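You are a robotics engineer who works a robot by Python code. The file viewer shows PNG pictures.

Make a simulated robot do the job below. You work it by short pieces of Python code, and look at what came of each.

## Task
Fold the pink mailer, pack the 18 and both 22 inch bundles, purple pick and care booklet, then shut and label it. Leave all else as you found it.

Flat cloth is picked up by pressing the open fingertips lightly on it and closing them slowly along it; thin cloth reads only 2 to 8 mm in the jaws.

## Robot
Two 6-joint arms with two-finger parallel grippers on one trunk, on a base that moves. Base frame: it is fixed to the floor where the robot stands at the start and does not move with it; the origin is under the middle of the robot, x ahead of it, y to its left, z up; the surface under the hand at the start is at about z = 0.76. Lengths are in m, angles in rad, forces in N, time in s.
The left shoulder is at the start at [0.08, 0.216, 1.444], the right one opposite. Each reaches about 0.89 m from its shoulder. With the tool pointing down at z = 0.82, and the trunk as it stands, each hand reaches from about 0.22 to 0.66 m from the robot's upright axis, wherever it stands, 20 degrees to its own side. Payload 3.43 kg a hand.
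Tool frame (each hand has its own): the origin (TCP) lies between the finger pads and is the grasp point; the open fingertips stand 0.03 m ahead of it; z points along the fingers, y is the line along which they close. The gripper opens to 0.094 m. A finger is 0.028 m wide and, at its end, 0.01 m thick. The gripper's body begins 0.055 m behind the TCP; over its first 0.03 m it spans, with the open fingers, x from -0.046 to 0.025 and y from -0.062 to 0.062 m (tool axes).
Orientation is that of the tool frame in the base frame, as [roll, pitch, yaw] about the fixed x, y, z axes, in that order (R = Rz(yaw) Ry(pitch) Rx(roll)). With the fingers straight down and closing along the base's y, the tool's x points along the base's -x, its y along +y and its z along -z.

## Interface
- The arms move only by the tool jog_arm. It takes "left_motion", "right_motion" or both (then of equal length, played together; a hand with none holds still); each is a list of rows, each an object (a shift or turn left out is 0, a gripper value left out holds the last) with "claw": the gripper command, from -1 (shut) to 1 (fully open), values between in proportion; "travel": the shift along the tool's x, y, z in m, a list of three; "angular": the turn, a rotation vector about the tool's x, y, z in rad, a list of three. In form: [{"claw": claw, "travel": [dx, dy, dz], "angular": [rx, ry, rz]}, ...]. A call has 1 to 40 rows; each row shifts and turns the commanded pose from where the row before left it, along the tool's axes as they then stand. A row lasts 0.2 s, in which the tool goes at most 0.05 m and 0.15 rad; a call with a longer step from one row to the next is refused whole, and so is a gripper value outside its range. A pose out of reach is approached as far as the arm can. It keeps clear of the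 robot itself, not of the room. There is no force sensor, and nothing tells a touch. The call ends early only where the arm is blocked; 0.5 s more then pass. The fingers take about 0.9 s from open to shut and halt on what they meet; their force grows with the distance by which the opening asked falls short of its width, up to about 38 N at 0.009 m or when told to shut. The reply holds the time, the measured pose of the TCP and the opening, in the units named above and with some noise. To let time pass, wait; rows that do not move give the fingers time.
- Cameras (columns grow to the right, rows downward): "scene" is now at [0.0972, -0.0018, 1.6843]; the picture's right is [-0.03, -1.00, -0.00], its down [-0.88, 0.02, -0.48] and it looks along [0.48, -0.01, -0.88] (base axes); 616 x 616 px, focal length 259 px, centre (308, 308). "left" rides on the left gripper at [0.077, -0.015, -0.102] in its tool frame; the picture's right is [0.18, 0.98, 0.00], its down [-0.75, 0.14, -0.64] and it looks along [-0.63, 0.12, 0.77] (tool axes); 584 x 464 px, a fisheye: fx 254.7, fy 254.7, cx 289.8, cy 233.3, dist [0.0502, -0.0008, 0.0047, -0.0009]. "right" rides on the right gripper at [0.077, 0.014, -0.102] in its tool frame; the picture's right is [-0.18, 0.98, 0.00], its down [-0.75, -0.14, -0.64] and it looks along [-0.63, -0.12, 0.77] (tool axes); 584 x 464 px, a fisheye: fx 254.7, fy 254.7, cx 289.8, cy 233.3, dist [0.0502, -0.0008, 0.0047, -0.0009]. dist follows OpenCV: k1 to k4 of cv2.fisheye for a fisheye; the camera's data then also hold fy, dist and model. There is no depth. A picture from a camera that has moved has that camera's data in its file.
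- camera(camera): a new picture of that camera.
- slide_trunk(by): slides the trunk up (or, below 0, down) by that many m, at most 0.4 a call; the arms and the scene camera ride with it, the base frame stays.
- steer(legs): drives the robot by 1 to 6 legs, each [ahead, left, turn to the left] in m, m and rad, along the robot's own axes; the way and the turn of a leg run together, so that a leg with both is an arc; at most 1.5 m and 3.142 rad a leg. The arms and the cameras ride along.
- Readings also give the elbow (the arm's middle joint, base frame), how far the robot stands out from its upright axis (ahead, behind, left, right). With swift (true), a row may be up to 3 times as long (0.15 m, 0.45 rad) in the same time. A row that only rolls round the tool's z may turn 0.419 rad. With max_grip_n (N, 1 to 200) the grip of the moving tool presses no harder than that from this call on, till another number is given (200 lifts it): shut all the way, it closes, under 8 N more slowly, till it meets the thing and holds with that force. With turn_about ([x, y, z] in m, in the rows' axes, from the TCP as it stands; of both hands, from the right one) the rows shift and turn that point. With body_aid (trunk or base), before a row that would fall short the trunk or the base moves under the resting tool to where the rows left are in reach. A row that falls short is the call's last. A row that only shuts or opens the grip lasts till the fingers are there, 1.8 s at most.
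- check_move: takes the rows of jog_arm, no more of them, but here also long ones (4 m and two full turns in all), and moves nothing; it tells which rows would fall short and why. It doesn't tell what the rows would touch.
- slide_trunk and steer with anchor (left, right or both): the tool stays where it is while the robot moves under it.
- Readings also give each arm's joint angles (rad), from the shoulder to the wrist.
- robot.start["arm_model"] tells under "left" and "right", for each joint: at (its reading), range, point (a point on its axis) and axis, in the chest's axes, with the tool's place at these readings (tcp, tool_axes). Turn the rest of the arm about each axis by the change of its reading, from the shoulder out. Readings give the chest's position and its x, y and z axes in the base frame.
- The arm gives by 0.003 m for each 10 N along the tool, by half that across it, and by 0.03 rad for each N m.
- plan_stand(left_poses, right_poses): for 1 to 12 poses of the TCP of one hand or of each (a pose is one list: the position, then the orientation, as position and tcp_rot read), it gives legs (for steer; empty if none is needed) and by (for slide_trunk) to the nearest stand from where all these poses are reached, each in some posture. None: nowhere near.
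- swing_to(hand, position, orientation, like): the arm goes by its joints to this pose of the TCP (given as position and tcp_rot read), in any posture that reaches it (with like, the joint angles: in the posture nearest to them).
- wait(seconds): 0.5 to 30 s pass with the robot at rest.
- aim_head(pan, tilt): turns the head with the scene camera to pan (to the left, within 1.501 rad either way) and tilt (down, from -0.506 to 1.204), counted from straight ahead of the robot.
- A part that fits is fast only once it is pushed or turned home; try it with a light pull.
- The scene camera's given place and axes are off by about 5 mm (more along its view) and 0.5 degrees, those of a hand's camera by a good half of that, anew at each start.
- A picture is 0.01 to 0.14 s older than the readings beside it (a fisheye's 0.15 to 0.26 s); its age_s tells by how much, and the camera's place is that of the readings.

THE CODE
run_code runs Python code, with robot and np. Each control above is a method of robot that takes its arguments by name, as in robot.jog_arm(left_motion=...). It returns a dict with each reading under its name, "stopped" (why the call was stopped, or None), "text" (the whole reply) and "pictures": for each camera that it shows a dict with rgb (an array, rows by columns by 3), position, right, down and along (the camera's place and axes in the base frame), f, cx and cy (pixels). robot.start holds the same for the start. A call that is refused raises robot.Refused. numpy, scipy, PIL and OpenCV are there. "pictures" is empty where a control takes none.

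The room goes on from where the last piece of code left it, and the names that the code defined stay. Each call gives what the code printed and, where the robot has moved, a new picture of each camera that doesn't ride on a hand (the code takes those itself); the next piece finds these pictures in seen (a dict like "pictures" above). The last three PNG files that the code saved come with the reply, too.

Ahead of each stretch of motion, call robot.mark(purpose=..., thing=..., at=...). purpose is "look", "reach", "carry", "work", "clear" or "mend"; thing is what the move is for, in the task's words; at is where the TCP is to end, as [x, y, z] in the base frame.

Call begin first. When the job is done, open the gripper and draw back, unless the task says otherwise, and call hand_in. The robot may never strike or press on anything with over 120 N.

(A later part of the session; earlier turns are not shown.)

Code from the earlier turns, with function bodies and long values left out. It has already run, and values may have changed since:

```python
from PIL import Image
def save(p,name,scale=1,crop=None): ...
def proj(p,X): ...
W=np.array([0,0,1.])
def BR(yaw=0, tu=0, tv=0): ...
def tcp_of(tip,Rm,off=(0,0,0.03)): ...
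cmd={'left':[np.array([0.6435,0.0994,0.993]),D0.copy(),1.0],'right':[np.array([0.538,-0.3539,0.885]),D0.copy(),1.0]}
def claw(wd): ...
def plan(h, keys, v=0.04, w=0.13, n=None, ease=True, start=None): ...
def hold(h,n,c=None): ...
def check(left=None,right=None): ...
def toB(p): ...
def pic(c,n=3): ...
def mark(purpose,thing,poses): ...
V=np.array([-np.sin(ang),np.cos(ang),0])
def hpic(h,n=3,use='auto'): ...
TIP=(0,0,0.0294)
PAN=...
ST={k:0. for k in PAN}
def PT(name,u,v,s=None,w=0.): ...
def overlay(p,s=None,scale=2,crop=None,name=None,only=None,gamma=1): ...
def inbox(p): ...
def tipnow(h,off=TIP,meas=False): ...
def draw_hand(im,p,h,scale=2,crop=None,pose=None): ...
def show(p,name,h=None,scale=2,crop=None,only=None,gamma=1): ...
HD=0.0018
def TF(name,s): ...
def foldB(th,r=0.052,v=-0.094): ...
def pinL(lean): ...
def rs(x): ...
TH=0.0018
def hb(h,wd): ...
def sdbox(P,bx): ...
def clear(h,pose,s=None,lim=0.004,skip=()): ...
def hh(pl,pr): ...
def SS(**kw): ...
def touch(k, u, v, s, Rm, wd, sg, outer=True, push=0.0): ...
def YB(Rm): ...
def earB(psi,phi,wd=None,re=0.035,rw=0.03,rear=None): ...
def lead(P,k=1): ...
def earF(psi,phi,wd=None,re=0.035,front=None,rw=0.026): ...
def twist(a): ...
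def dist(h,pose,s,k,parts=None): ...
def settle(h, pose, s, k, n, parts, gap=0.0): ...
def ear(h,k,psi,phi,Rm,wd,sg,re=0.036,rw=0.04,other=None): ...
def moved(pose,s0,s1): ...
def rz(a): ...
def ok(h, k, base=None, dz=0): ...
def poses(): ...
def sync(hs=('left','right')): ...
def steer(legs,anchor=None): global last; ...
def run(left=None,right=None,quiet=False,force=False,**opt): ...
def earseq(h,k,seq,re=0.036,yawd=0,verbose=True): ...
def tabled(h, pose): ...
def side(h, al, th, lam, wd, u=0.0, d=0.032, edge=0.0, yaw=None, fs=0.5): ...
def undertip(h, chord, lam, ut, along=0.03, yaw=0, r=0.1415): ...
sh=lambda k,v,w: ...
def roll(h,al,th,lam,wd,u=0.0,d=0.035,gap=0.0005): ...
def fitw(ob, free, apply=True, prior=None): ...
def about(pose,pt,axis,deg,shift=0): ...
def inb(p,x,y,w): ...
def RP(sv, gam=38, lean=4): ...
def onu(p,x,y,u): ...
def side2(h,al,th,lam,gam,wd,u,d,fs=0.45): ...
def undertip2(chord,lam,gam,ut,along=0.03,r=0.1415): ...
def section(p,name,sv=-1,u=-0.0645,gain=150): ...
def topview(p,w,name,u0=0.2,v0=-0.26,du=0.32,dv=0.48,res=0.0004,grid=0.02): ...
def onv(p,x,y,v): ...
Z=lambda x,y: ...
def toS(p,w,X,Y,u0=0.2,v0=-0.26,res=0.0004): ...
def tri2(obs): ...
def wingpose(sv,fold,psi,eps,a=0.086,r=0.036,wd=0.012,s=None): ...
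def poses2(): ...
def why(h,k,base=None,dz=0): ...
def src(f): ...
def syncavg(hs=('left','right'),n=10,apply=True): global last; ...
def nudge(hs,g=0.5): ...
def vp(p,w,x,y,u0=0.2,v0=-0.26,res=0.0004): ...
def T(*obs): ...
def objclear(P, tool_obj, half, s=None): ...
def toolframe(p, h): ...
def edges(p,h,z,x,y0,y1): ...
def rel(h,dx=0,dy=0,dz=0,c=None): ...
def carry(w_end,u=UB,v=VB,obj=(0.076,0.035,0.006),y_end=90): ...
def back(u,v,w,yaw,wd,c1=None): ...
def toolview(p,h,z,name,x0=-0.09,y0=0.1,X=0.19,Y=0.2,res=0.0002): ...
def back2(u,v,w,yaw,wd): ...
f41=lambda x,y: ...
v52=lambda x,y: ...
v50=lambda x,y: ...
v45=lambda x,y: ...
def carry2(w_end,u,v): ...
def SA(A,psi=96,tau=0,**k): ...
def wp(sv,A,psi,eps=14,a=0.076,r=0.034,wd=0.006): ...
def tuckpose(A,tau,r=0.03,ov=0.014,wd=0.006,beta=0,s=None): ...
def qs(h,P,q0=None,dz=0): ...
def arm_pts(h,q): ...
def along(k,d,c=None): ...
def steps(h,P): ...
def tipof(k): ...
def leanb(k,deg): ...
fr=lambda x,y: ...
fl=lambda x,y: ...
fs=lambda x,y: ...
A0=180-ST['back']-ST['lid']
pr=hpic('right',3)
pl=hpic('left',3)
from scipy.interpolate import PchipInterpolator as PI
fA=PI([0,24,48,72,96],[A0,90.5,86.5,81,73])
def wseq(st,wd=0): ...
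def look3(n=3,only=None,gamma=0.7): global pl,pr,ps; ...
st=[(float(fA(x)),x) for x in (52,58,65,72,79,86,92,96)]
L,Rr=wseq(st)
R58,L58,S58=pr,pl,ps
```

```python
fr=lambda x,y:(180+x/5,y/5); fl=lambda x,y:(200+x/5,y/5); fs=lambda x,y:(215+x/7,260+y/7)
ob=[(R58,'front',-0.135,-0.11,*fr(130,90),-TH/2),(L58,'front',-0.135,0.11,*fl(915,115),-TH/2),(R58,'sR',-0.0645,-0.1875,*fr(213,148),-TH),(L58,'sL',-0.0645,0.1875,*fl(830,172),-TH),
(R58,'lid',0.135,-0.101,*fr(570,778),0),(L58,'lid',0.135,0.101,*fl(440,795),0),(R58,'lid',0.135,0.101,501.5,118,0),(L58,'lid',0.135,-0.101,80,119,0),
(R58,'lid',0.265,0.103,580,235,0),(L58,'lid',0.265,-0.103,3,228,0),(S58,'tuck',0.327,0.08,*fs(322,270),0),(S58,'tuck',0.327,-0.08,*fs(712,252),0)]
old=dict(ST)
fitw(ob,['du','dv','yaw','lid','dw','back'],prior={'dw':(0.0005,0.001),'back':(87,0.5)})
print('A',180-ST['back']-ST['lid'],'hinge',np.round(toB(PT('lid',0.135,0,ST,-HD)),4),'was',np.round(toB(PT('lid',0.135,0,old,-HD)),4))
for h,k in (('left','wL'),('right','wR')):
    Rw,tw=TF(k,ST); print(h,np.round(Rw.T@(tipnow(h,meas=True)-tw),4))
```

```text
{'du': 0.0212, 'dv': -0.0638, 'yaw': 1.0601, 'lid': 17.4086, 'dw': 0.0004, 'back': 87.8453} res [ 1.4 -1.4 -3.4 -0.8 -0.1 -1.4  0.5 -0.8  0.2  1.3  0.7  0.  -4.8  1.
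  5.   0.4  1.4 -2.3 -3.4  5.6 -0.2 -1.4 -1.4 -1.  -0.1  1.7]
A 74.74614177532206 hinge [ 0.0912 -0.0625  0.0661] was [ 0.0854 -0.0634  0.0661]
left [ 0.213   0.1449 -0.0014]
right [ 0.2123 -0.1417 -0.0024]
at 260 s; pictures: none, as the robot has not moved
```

```python
ST.update(du=0.0205)
def swing(h,degs):
    Hp=PT('lid',0.135,0,ST,-HD); ax=TF('base',ST)[0][:,1]
    return [about(tuple(cmd[h]),Hp,ax,-d) for d in degs]
nudge('left right',0.5)
dg=[1.5,5,9.5,14,17.5,19]
L,Rr=swing('left',dg),swing('right',dg); print(steps('left',L),toB(tipof(L[-1])))
mark('work','lid of the pink mailer',swing('right',[34]))
run(L,Rr,max_grip_n=25)
ST['lid']+=dg[-1]
look3(only=['base','front','wL','wR','sL','sR','lid','tuck'])
```

```text
(np.float64(0.009), 0.079) [0.0108767  0.03366851 0.10650362]
left tip(box) [0.0116 0.0342 0.1075] meas-cmd [0.0001 0.0005 0.0011] rot err [ 0.4 -0.6 -0.1] w 0.0066 q [-0.37 -0.37  0.    1.88 -0.53 -0.72  0.77]
right tip(box) [ 0.0172 -0.1625  0.1088] meas-cmd [-0.0007  0.0011  0.0013] rot err [ 0.  -0.8  0.3] w 0.0066 q [-0.68 -0.24  0.    1.78 -0.71 -0.89  1.03]
chest [0.0715, -0.0651, 1.4187] t 262.0
at 262 s; pictures: scene, r.png, l.png, s0.png
```

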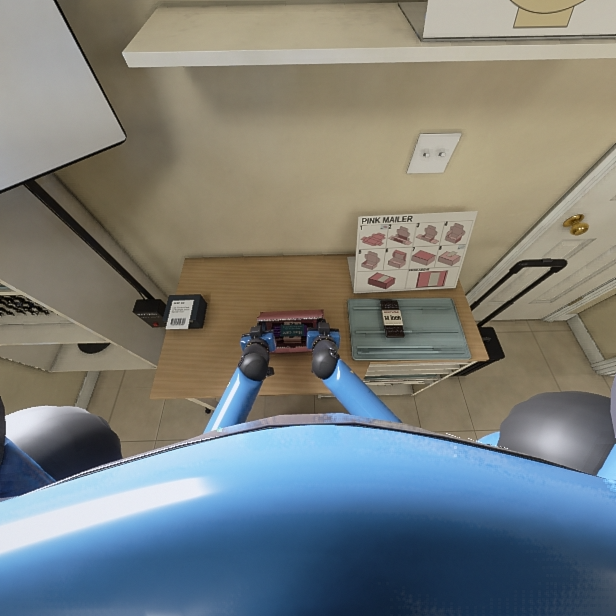

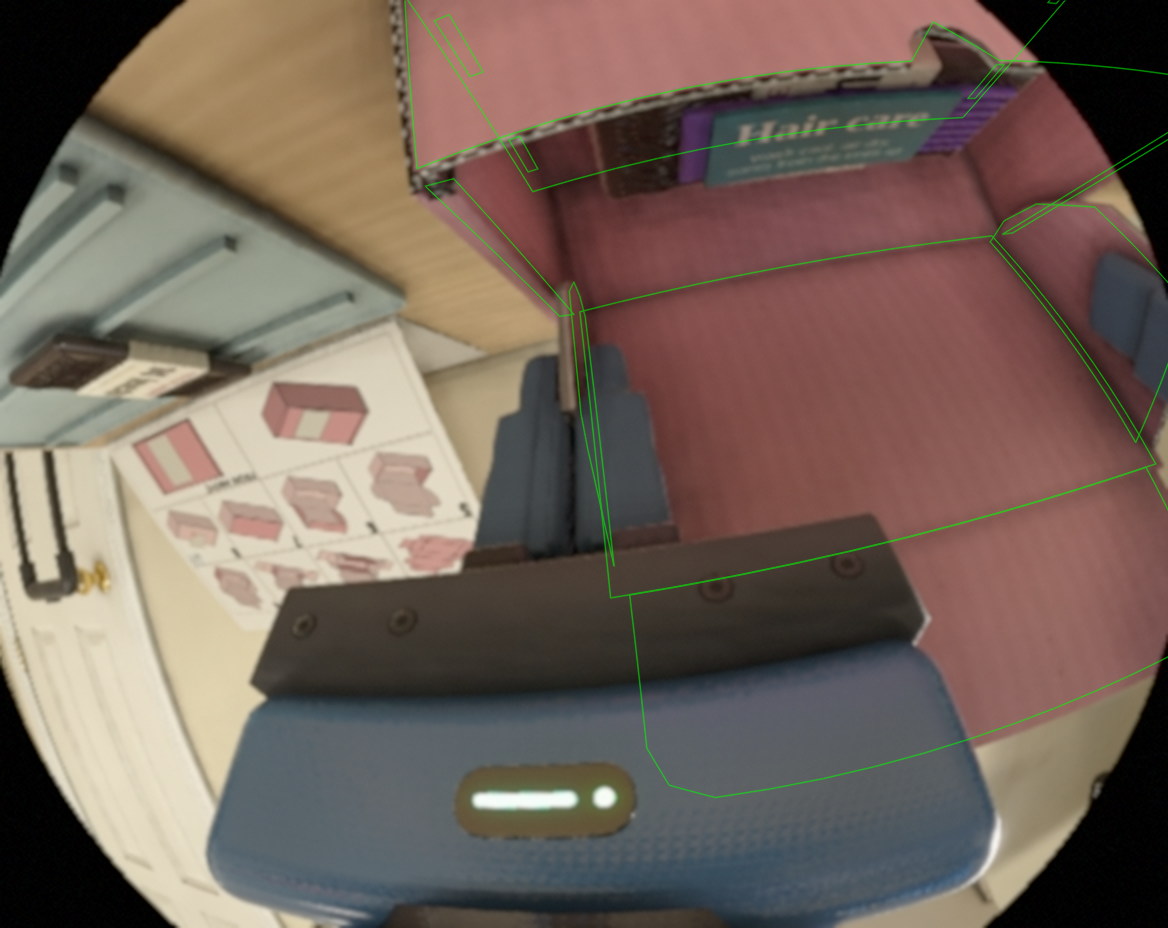

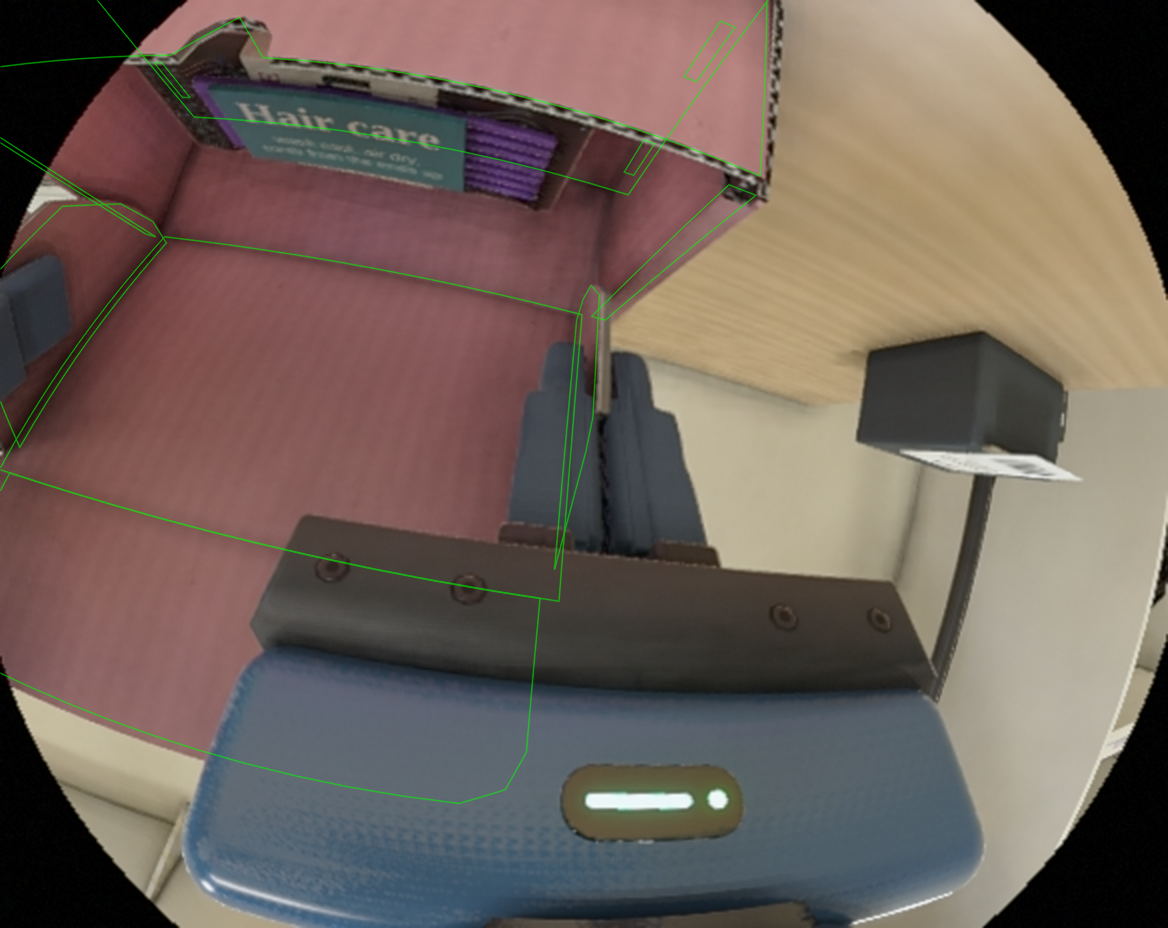

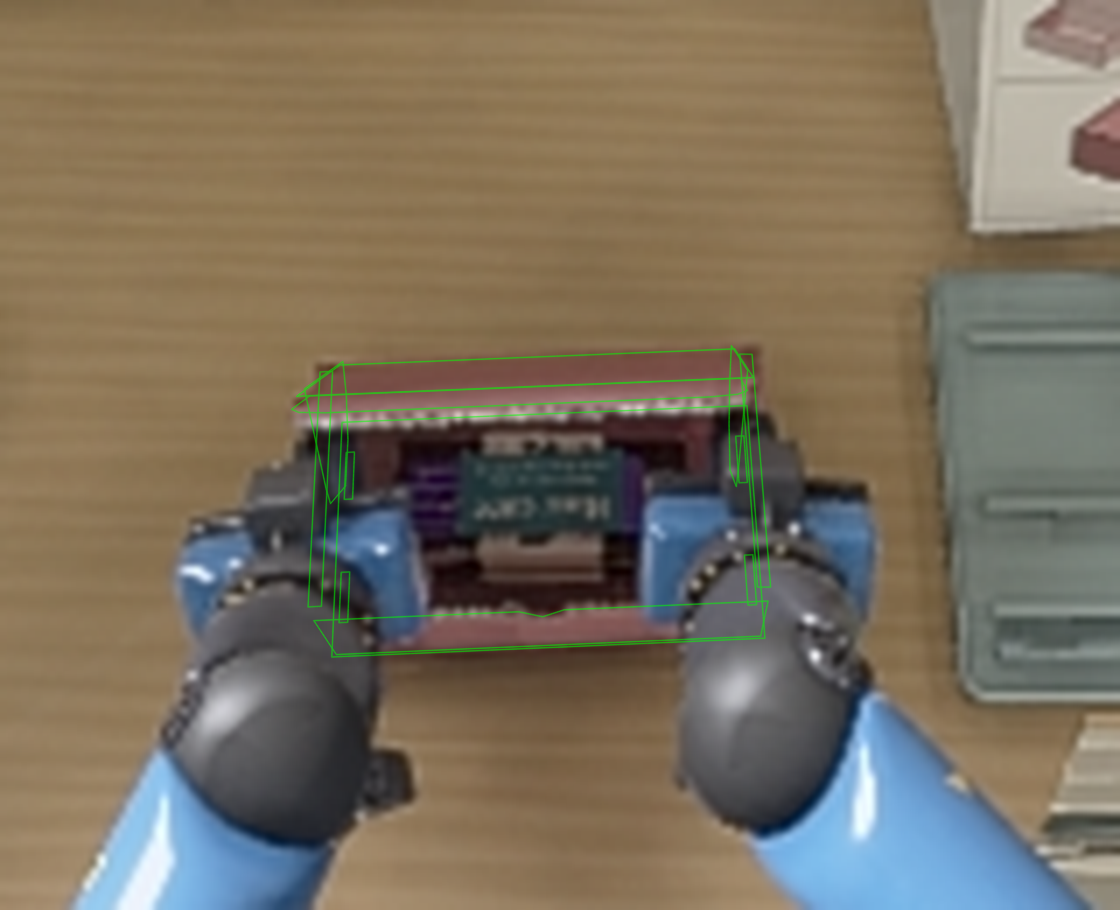

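```python
dg=[1.5,5,9,13,15]
L,Rr=swing('left',dg),swing('right',dg)
s=dict(ST); s['lid']+=15
print(clear('left',(*L[-1][:2],claw(0.007)),s,0.009,skip=('wL',)),clear('right',(*Rr[-1][:2],claw(0.007)),s,0.009,skip=('wR',)))
run(L,Rr,max_grip_n=25)
ST['lid']+=dg[-1]
look3(only=['base','front','wL','wR','sL','sR','lid','tuck'])
```

```text
{'oL:tip+': 4.0, 'sL:tip+': 4.4, 'iL:tip+': 3.5} {'oR:tip-': 5.2, 'sR:tip-': 5.7, 'iR:tip-': 4.7}
left tip(box) [0.0034 0.0328 0.0871] meas-cmd [-0.0004 -0.0009  0.002 ] rot err [ 0.1 -0.7  0.3] w 0.0066 q [-0.46 -0.4   0.    1.66 -1.32 -0.49  1.6 ]
right tip(box) [ 0.0094 -0.1623  0.0895] meas-cmd [-0.0004  0.0014  0.0027] rot err [ 0.2 -0.8  0.2] w 0.0066 q [-0.78 -0.26  0.    1.56 -1.29 -0.74  1.64]
chest [0.0715, -0.0652, 1.4187] t 263.4
at 263 s; pictures: scene, r.png, l.png, s0.png
```

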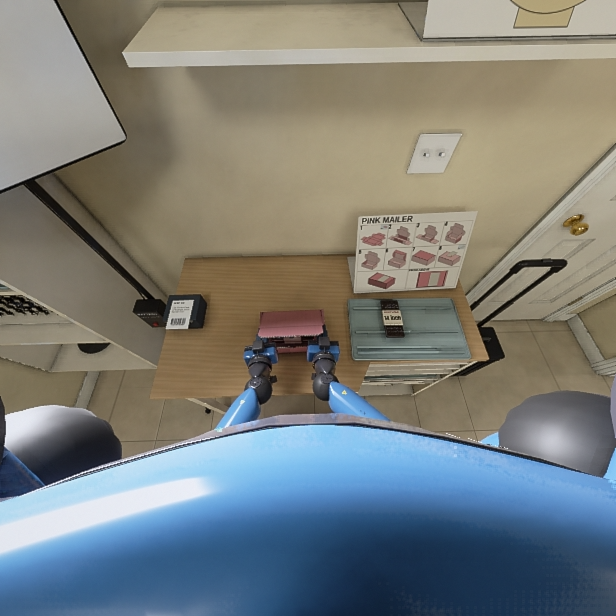

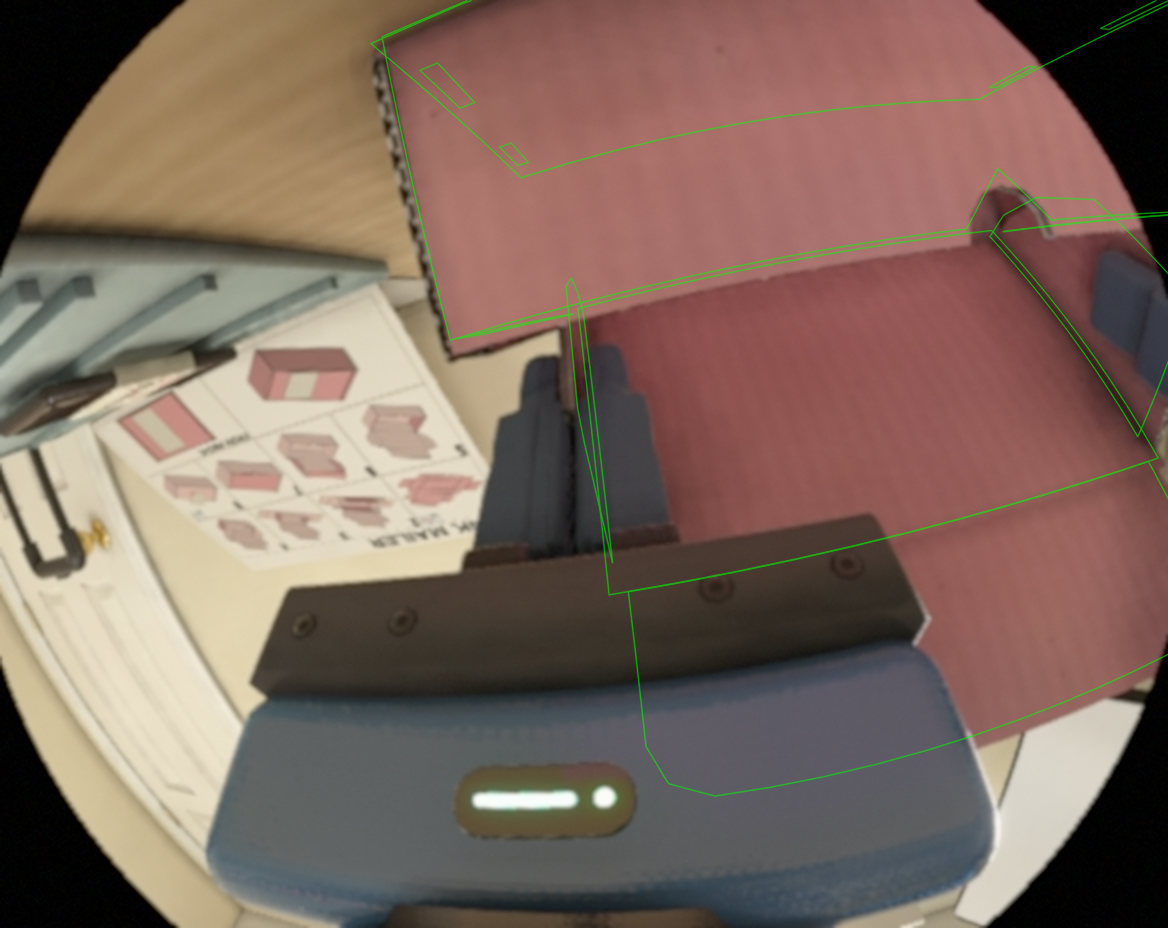

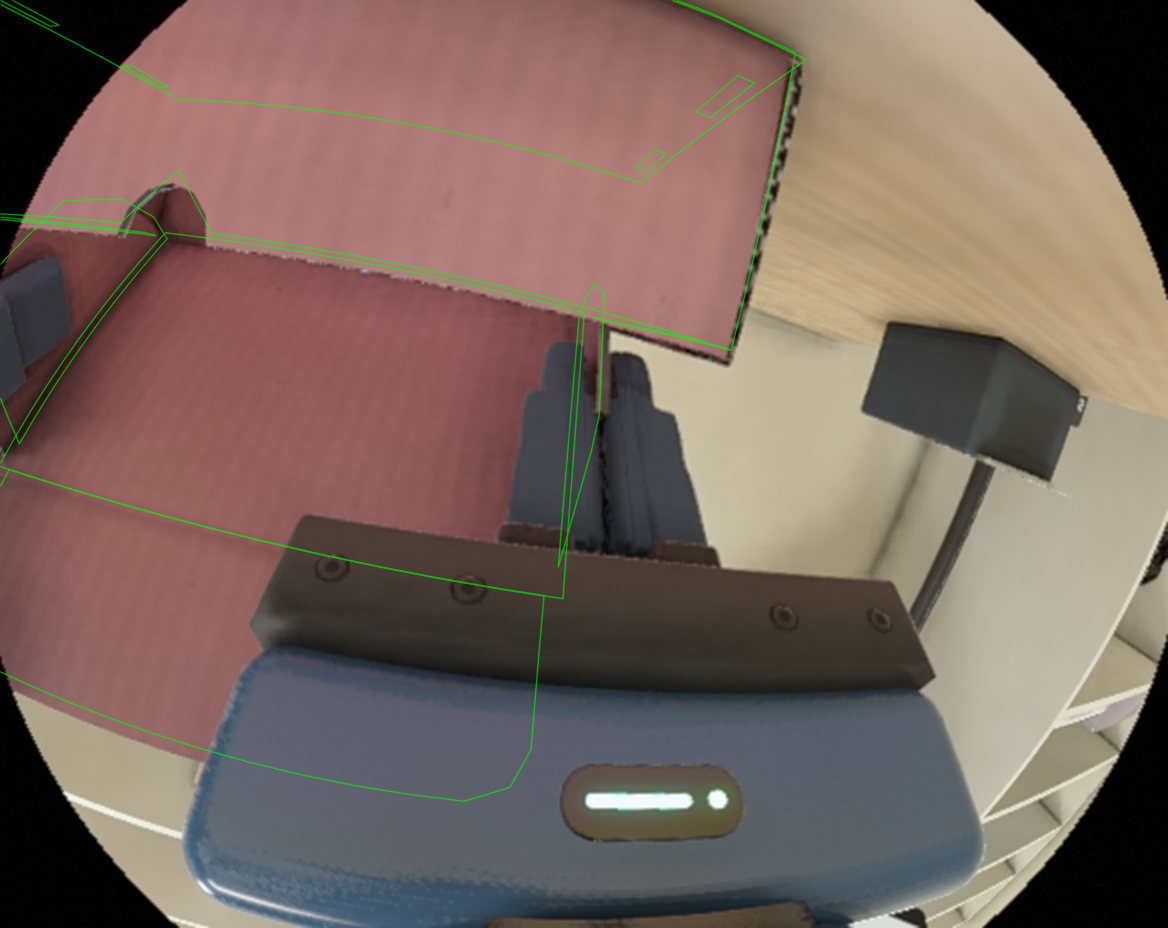

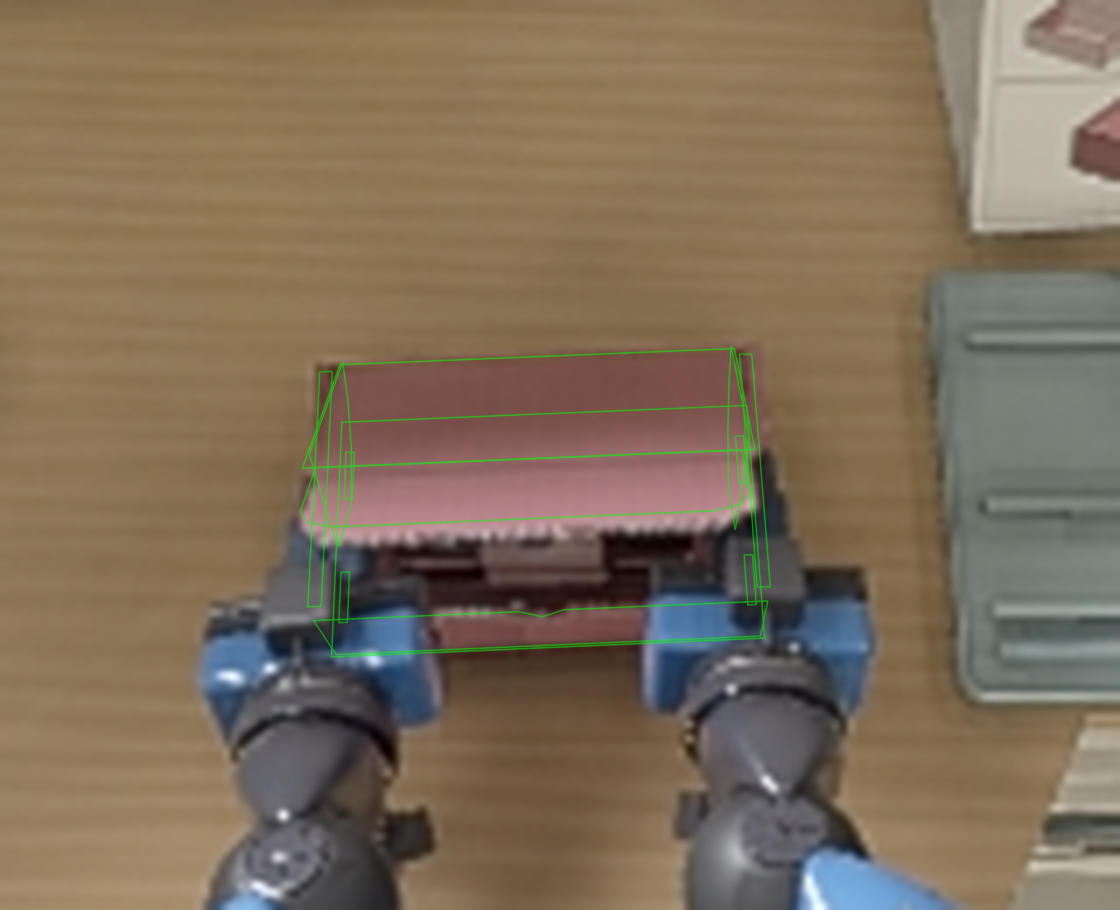

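```python
R59,L59,S59=pr,pl,ps
ST['lid']+=1.0; ST['tuck']=2
PAN['tuck']=(*PAN['tuck'][:3],[(u+(0.002 if u>0.3 else 0),v) for u,v in PAN['tuck'][3]])
TL=0.064
def YBox(s=None): return rz((s or ST)['yaw'])
def edgepose(A,tau,p=68,xc=0.007,wd=0.05,back=0.0):
    # the flap's edge (later its face) rests on the right fingertips' ends
    s=SA(A,91,tau); Rt,tt=TF('tuck',s); Rm=YBox()@BR(0,-(90-p),0)
    d=xc+0.014
    if tau-A+p<=90: Pt=Rt@np.array([0.265+TL,0,-TH/2])+tt-0.0032*Rm[:,2]; off=(xc,0,0.0294)
    else: Pt=Rt@np.array([0.265+TL-d,0,-TH/2-0.0032])+tt; off=(-0.014,0,0.0294)
    return (tcp_of(Pt,Rm,off)-back*Rm[:,2],Rm,claw(wd))
An=180-ST['back']-ST['lid']; print(An)
def lidpt(a,r,v): Rl,tl=TF('lid',ST); return Rl@np.array([0.135+a,v,r])+tl
def lp(a,r,v,p,wd,tv=0): Rm=YBox()@BR(0,-(90-p),tv); return (tcp_of(lidpt(a,r,v),Rm,TIP),Rm,claw(wd))
c=tuple(cmd['right'])
pre=edgepose(An,2,back=0.014)
ks=[along(c,-0.04,claw(0.016)),lp(0.172,0.052,-0.108,40,0.02),lp(0.212,0.012,-0.07,60,0.04),pre]
P=plan('right',ks,v=0.025,w=0.1,start=(c[0],c[1],claw(0.016)))
s=dict(ST); s['wR']=92
print(len(P),steps('right',P)); print([clear('right',q,s,0.008) for q in P]); print([hh(tuple(cmd['left']),q)[0] for q in P]); print(check(None,P))
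print([np.round(q,2)[3:].tolist() for q,e in qs('right',P)])
```

```text
39.74614177532206
14 (np.float64(0.023), 0.093)
[{'wR:tip-': 5.6, 'wR:fin-': 6.0, 'iR:tip-': 7.7}, {'wR:tip-': 5.6}, {}, {}, {}, {}, {}, {}, {}, {}, {}, {}, {}, {}]
[0.069, 0.069, 0.071, 0.078, 0.086, 0.093, 0.095, 0.096, 0.089, 0.08, 0.063, 0.05, 0.045, 0.043]
every row is in reach
[[1.59, -1.26, -0.78, 1.62], [1.64, -1.25, -0.84, 1.63], [1.73, -1.2, -0.9, 1.58], [1.84, -1.05, -0.95, 1.41], [1.94, -0.9, -0.99, 1.25], [2.02, -0.76, -1.06, 1.09], [2.1, -0.62, -1.16, 0.94], [2.17, -0.51, -1.3, 0.83], [2.21, -0.43, -1.46, 0.75], [2.21, -0.36, -1.62, 0.71], [2.18, -0.33, -1.72, 0.7], [2.13, -0.3, -1.78, 0.71], [2.07, -0.29, -1.81, 0.72], [2.04, -0.29, -1.82, 0.73]]
at 263 s; pictures: scene
```

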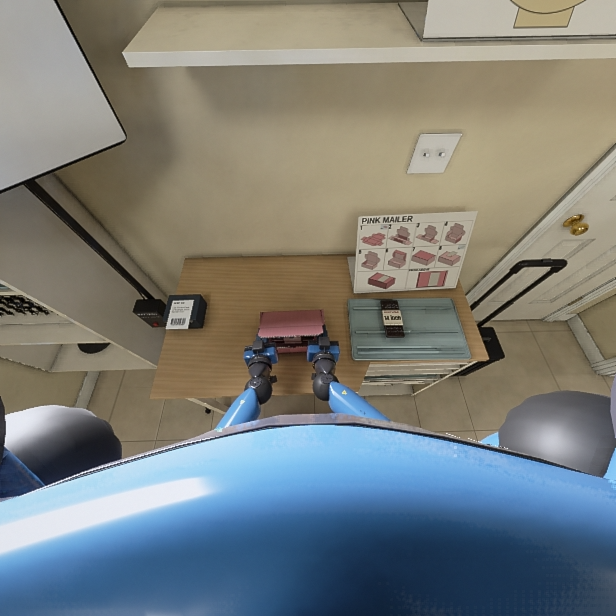

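```python
robot.mark(purpose='clear',thing='right wing of the lid',at=[float(x) for x in along(c,-0.04)[0]])
run(None,hold('right',1,claw(0.024)))
look3(only=['front','wL','wR','lid','tuck'])
```

```text
left tip(box) [0.0034 0.033  0.0874] meas-cmd [-0.0002 -0.0008  0.0024] rot err [ 0.2 -0.4  0.4] w 0.0066 q [-0.46 -0.41  0.    1.67 -1.3  -0.49  1.58]
right tip(box) [ 0.0074 -0.165   0.0848] meas-cmd [-0.0022 -0.0013 -0.0015] rot err [0.1 0.1 0.2] w 0.0244 q [-0.78 -0.27  0.    1.57 -1.27 -0.74  1.62]
chest [0.0717, -0.0655, 1.4185] t 264.1
at 264 s; pictures: scene, r.png, l.png, s0.png
```

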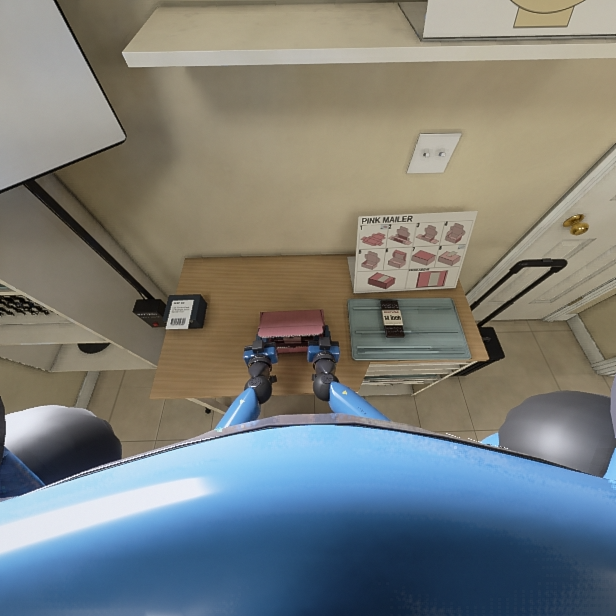

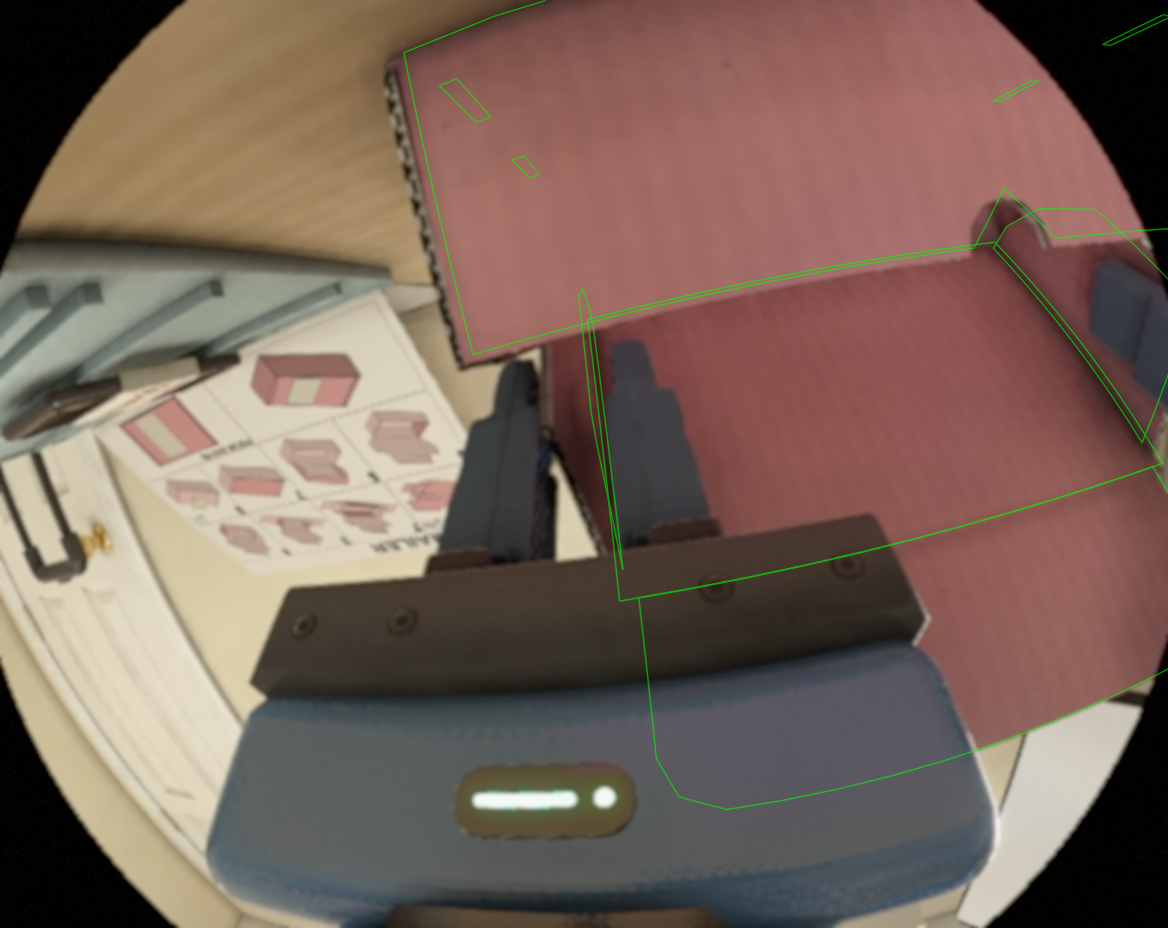

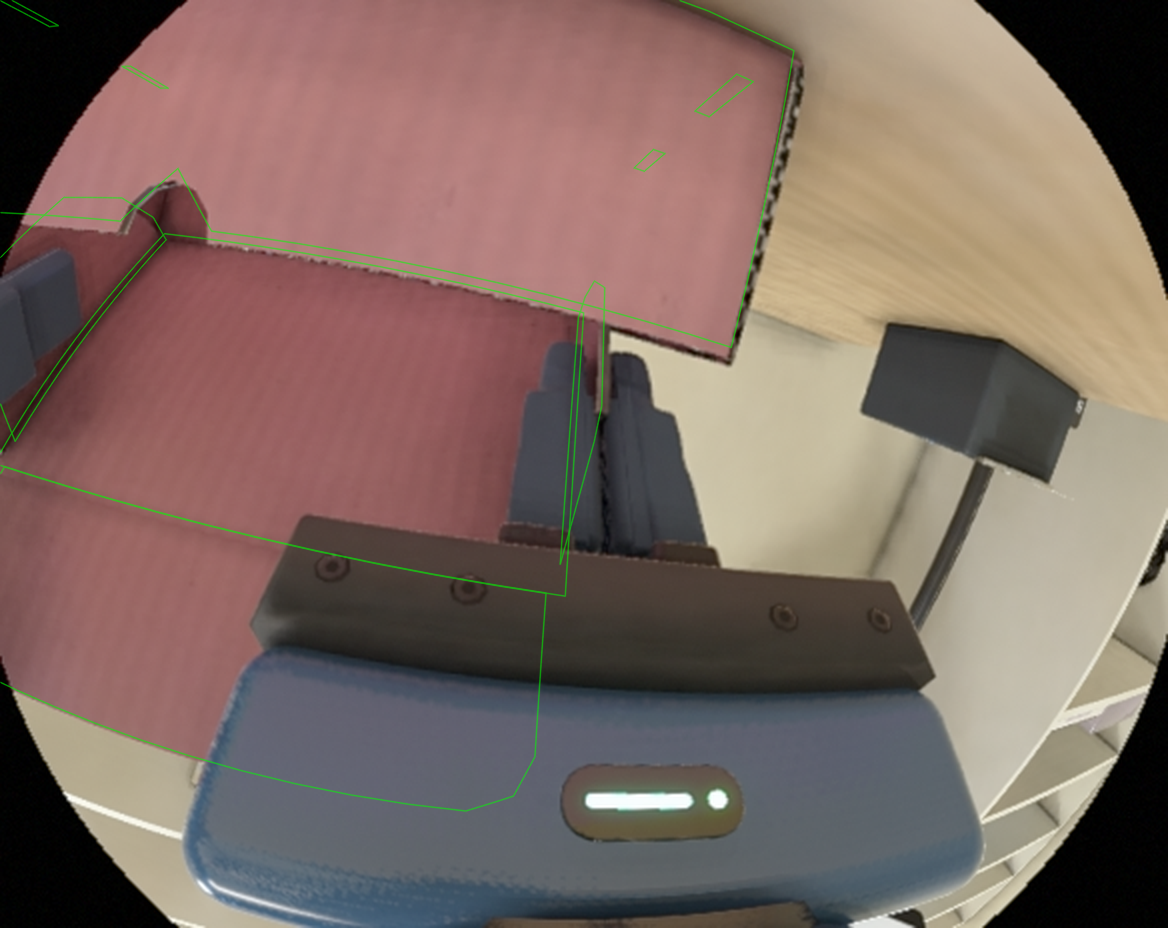

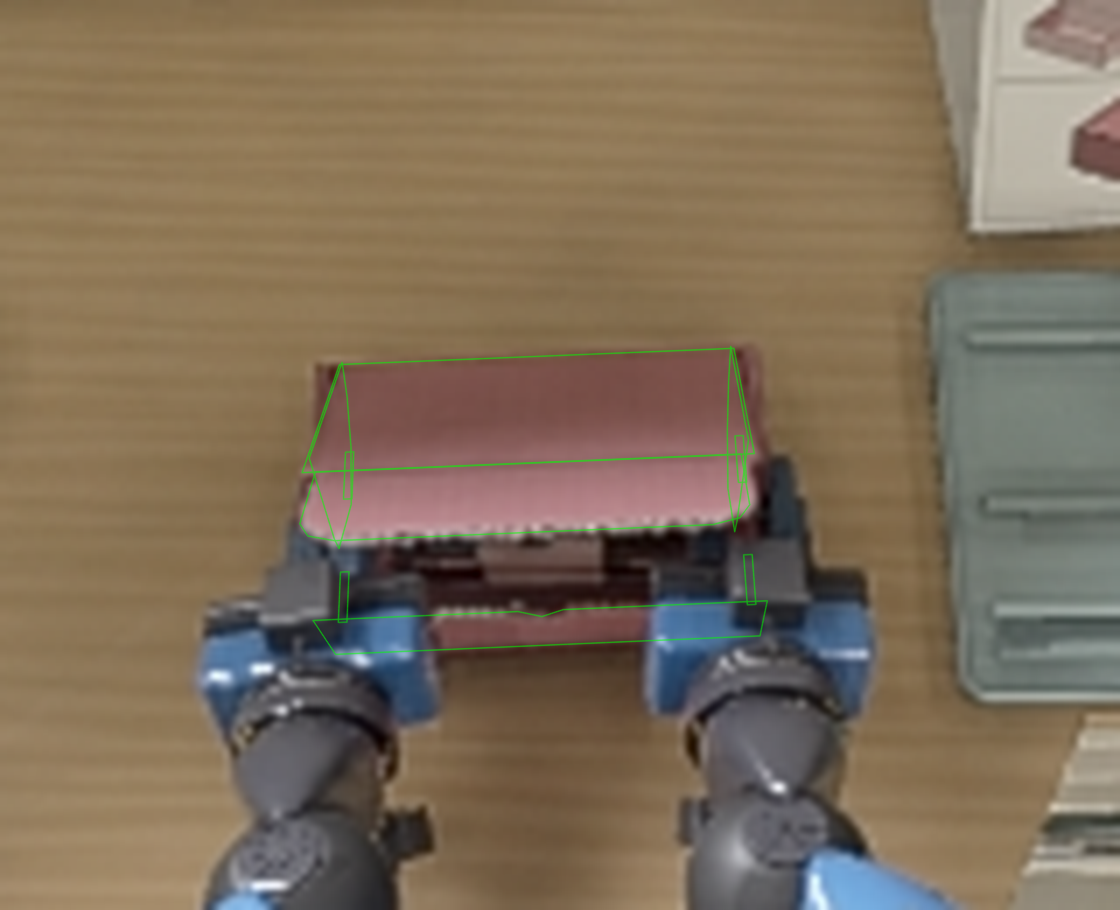

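```python
nudge('right',0.6)
c=tuple(cmd['right']); o=-0.003*V
k0=along(c,-0.004); k1=along(c,-0.04)
ks=[(k0[0]+o+0.001*W,k0[1],k0[2]),(k1[0]+o,k1[1],k1[2]),lp(0.172,0.052,-0.108,40,0.026),lp(0.214,0.014,-0.07,60,0.04),pre]
P=plan('right',ks,v=0.025,w=0.1)
s=dict(ST); s['wR']=88
print(len(P),steps('right',P)); print([clear('right',q,s,0.007) for q in P])
mark('reach','tuck flap of the lid',P)
run(None,P); nudge('right',0.4)
look3(4,only=['front','wL','wR','lid','tuck'])
```

```text
14 (np.float64(0.023), 0.094)
[{}, {}, {}, {}, {}, {}, {}, {}, {}, {}, {}, {}, {}, {}]
left tip(box) [0.0034 0.0329 0.0875] meas-cmd [-0.0002 -0.0008  0.0025] rot err [ 0.2 -0.4  0.2] w 0.0066 q [-0.46 -0.41  0.    1.67 -1.3  -0.49  1.58]
right tip(box) [-0.0617 -0.0641  0.2047] meas-cmd [-0.0016  0.0013 -0.001 ] rot err [-0.1 -0.4  0. ] w 0.0504 q [-0.86  0.05  0.    2.04 -0.3  -1.82  0.73]
chest [0.0717, -0.0653, 1.4186] t 267.3
at 267 s; pictures: scene, r.png, l.png, s0.png
```

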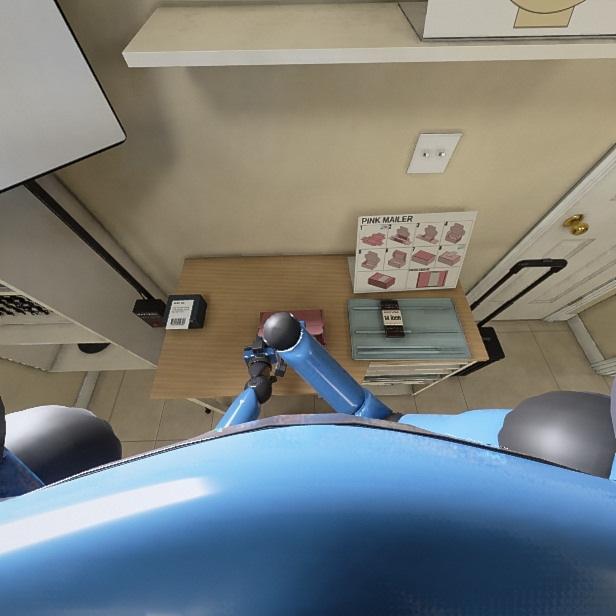

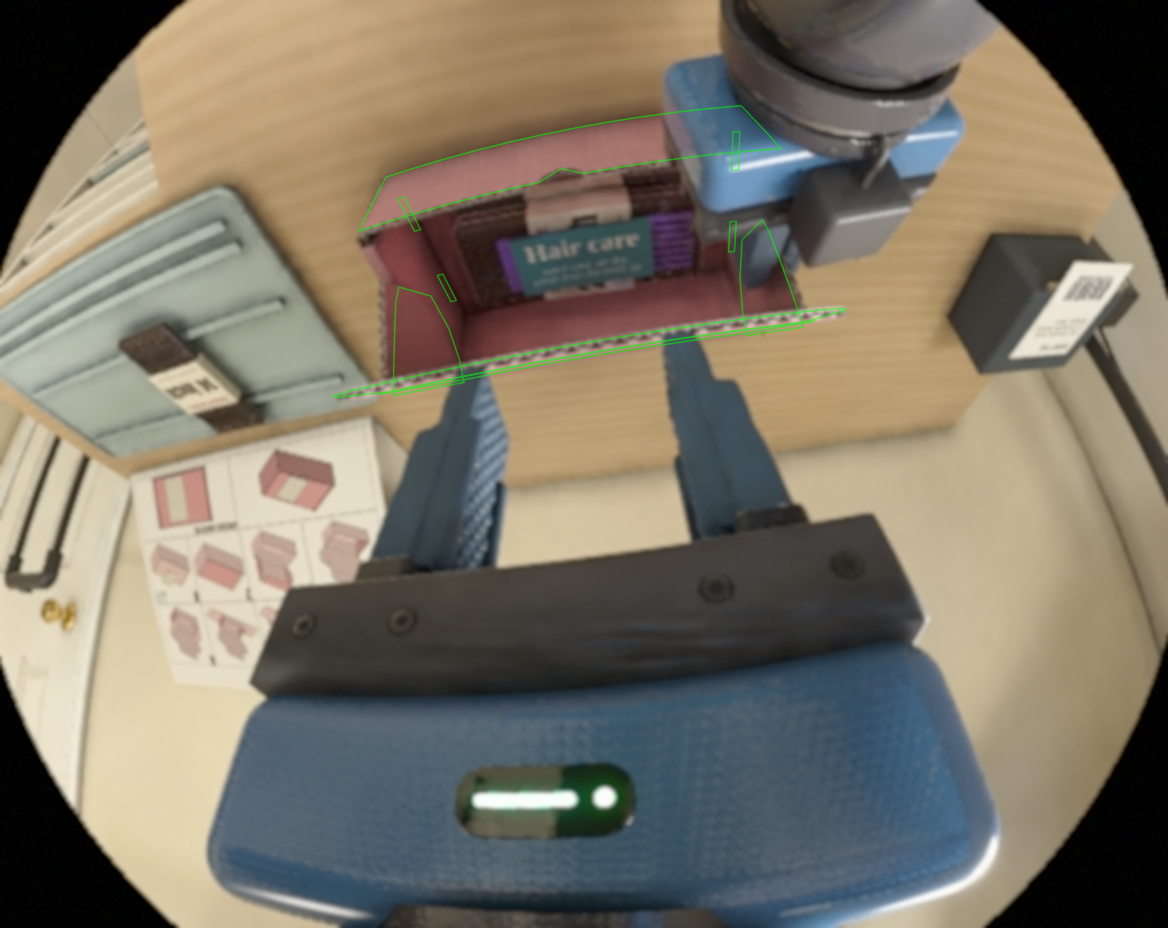

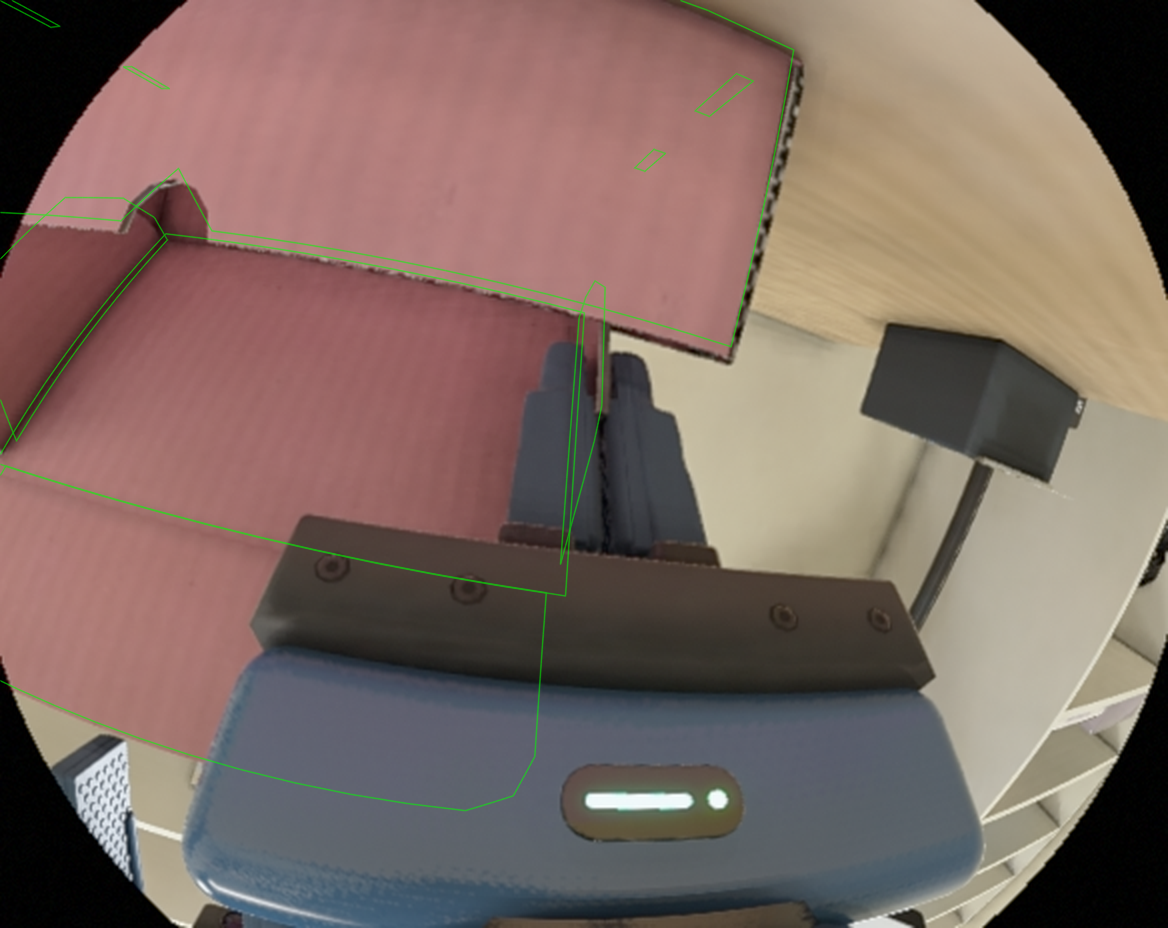

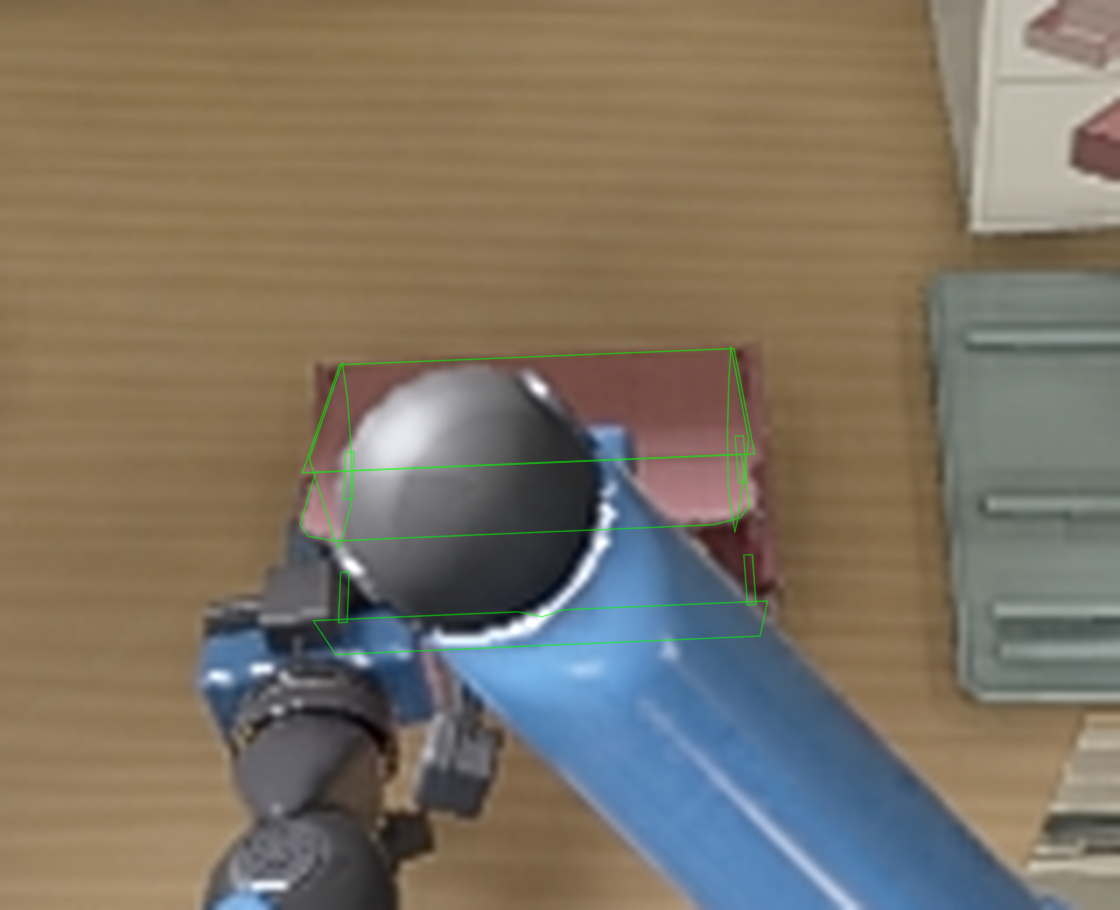

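```python
R60,L60=pr,pl
g=edgepose(An,2,back=0.0003)
run(None,plan('right',[g],n=3)); nudge('right',0.3)
pr=hpic('right',4); R61=pr; show(pr,'r.png','right',scale=5,crop=(190,120,410,270),only=['tuck'])
pl=hpic('left',4); L61=pl; show(pl,'l.png',scale=5,crop=(0,300,200,464),only=['tuck'],gamma=0.7)
for h in ('left','right'): print(h,np.round(toB(tipnow(h,meas=True)),4))
im=overlay(pl,scale=5,crop=(0,300,200,464),only=['tuck'],gamma=0.7); Image.fromarray(draw_hand(im,pl,'right',5,(0,300,200,464))).save('l.png')
```

```text
left tip(box) [0.0035 0.0329 0.0874] meas-cmd [-0.0002 -0.0008  0.0024] rot err [ 0.2 -0.4  0.2] w 0.0066 q [-0.46 -0.41  0.    1.67 -1.3  -0.49  1.58]
right tip(box) [-0.0546 -0.065   0.1936] meas-cmd [0.0006 0.0003 0.0007] rot err [-0.1  0.2  0. ] w 0.0506 q [-0.84  0.05  0.    2.   -0.28 -1.78  0.73]
chest [0.0717, -0.0654, 1.4186] t 268.4
left [0.0029 0.0328 0.0876]
right [-0.0549 -0.065   0.1942]
at 268 s; pictures: scene, r.png, l.png
```

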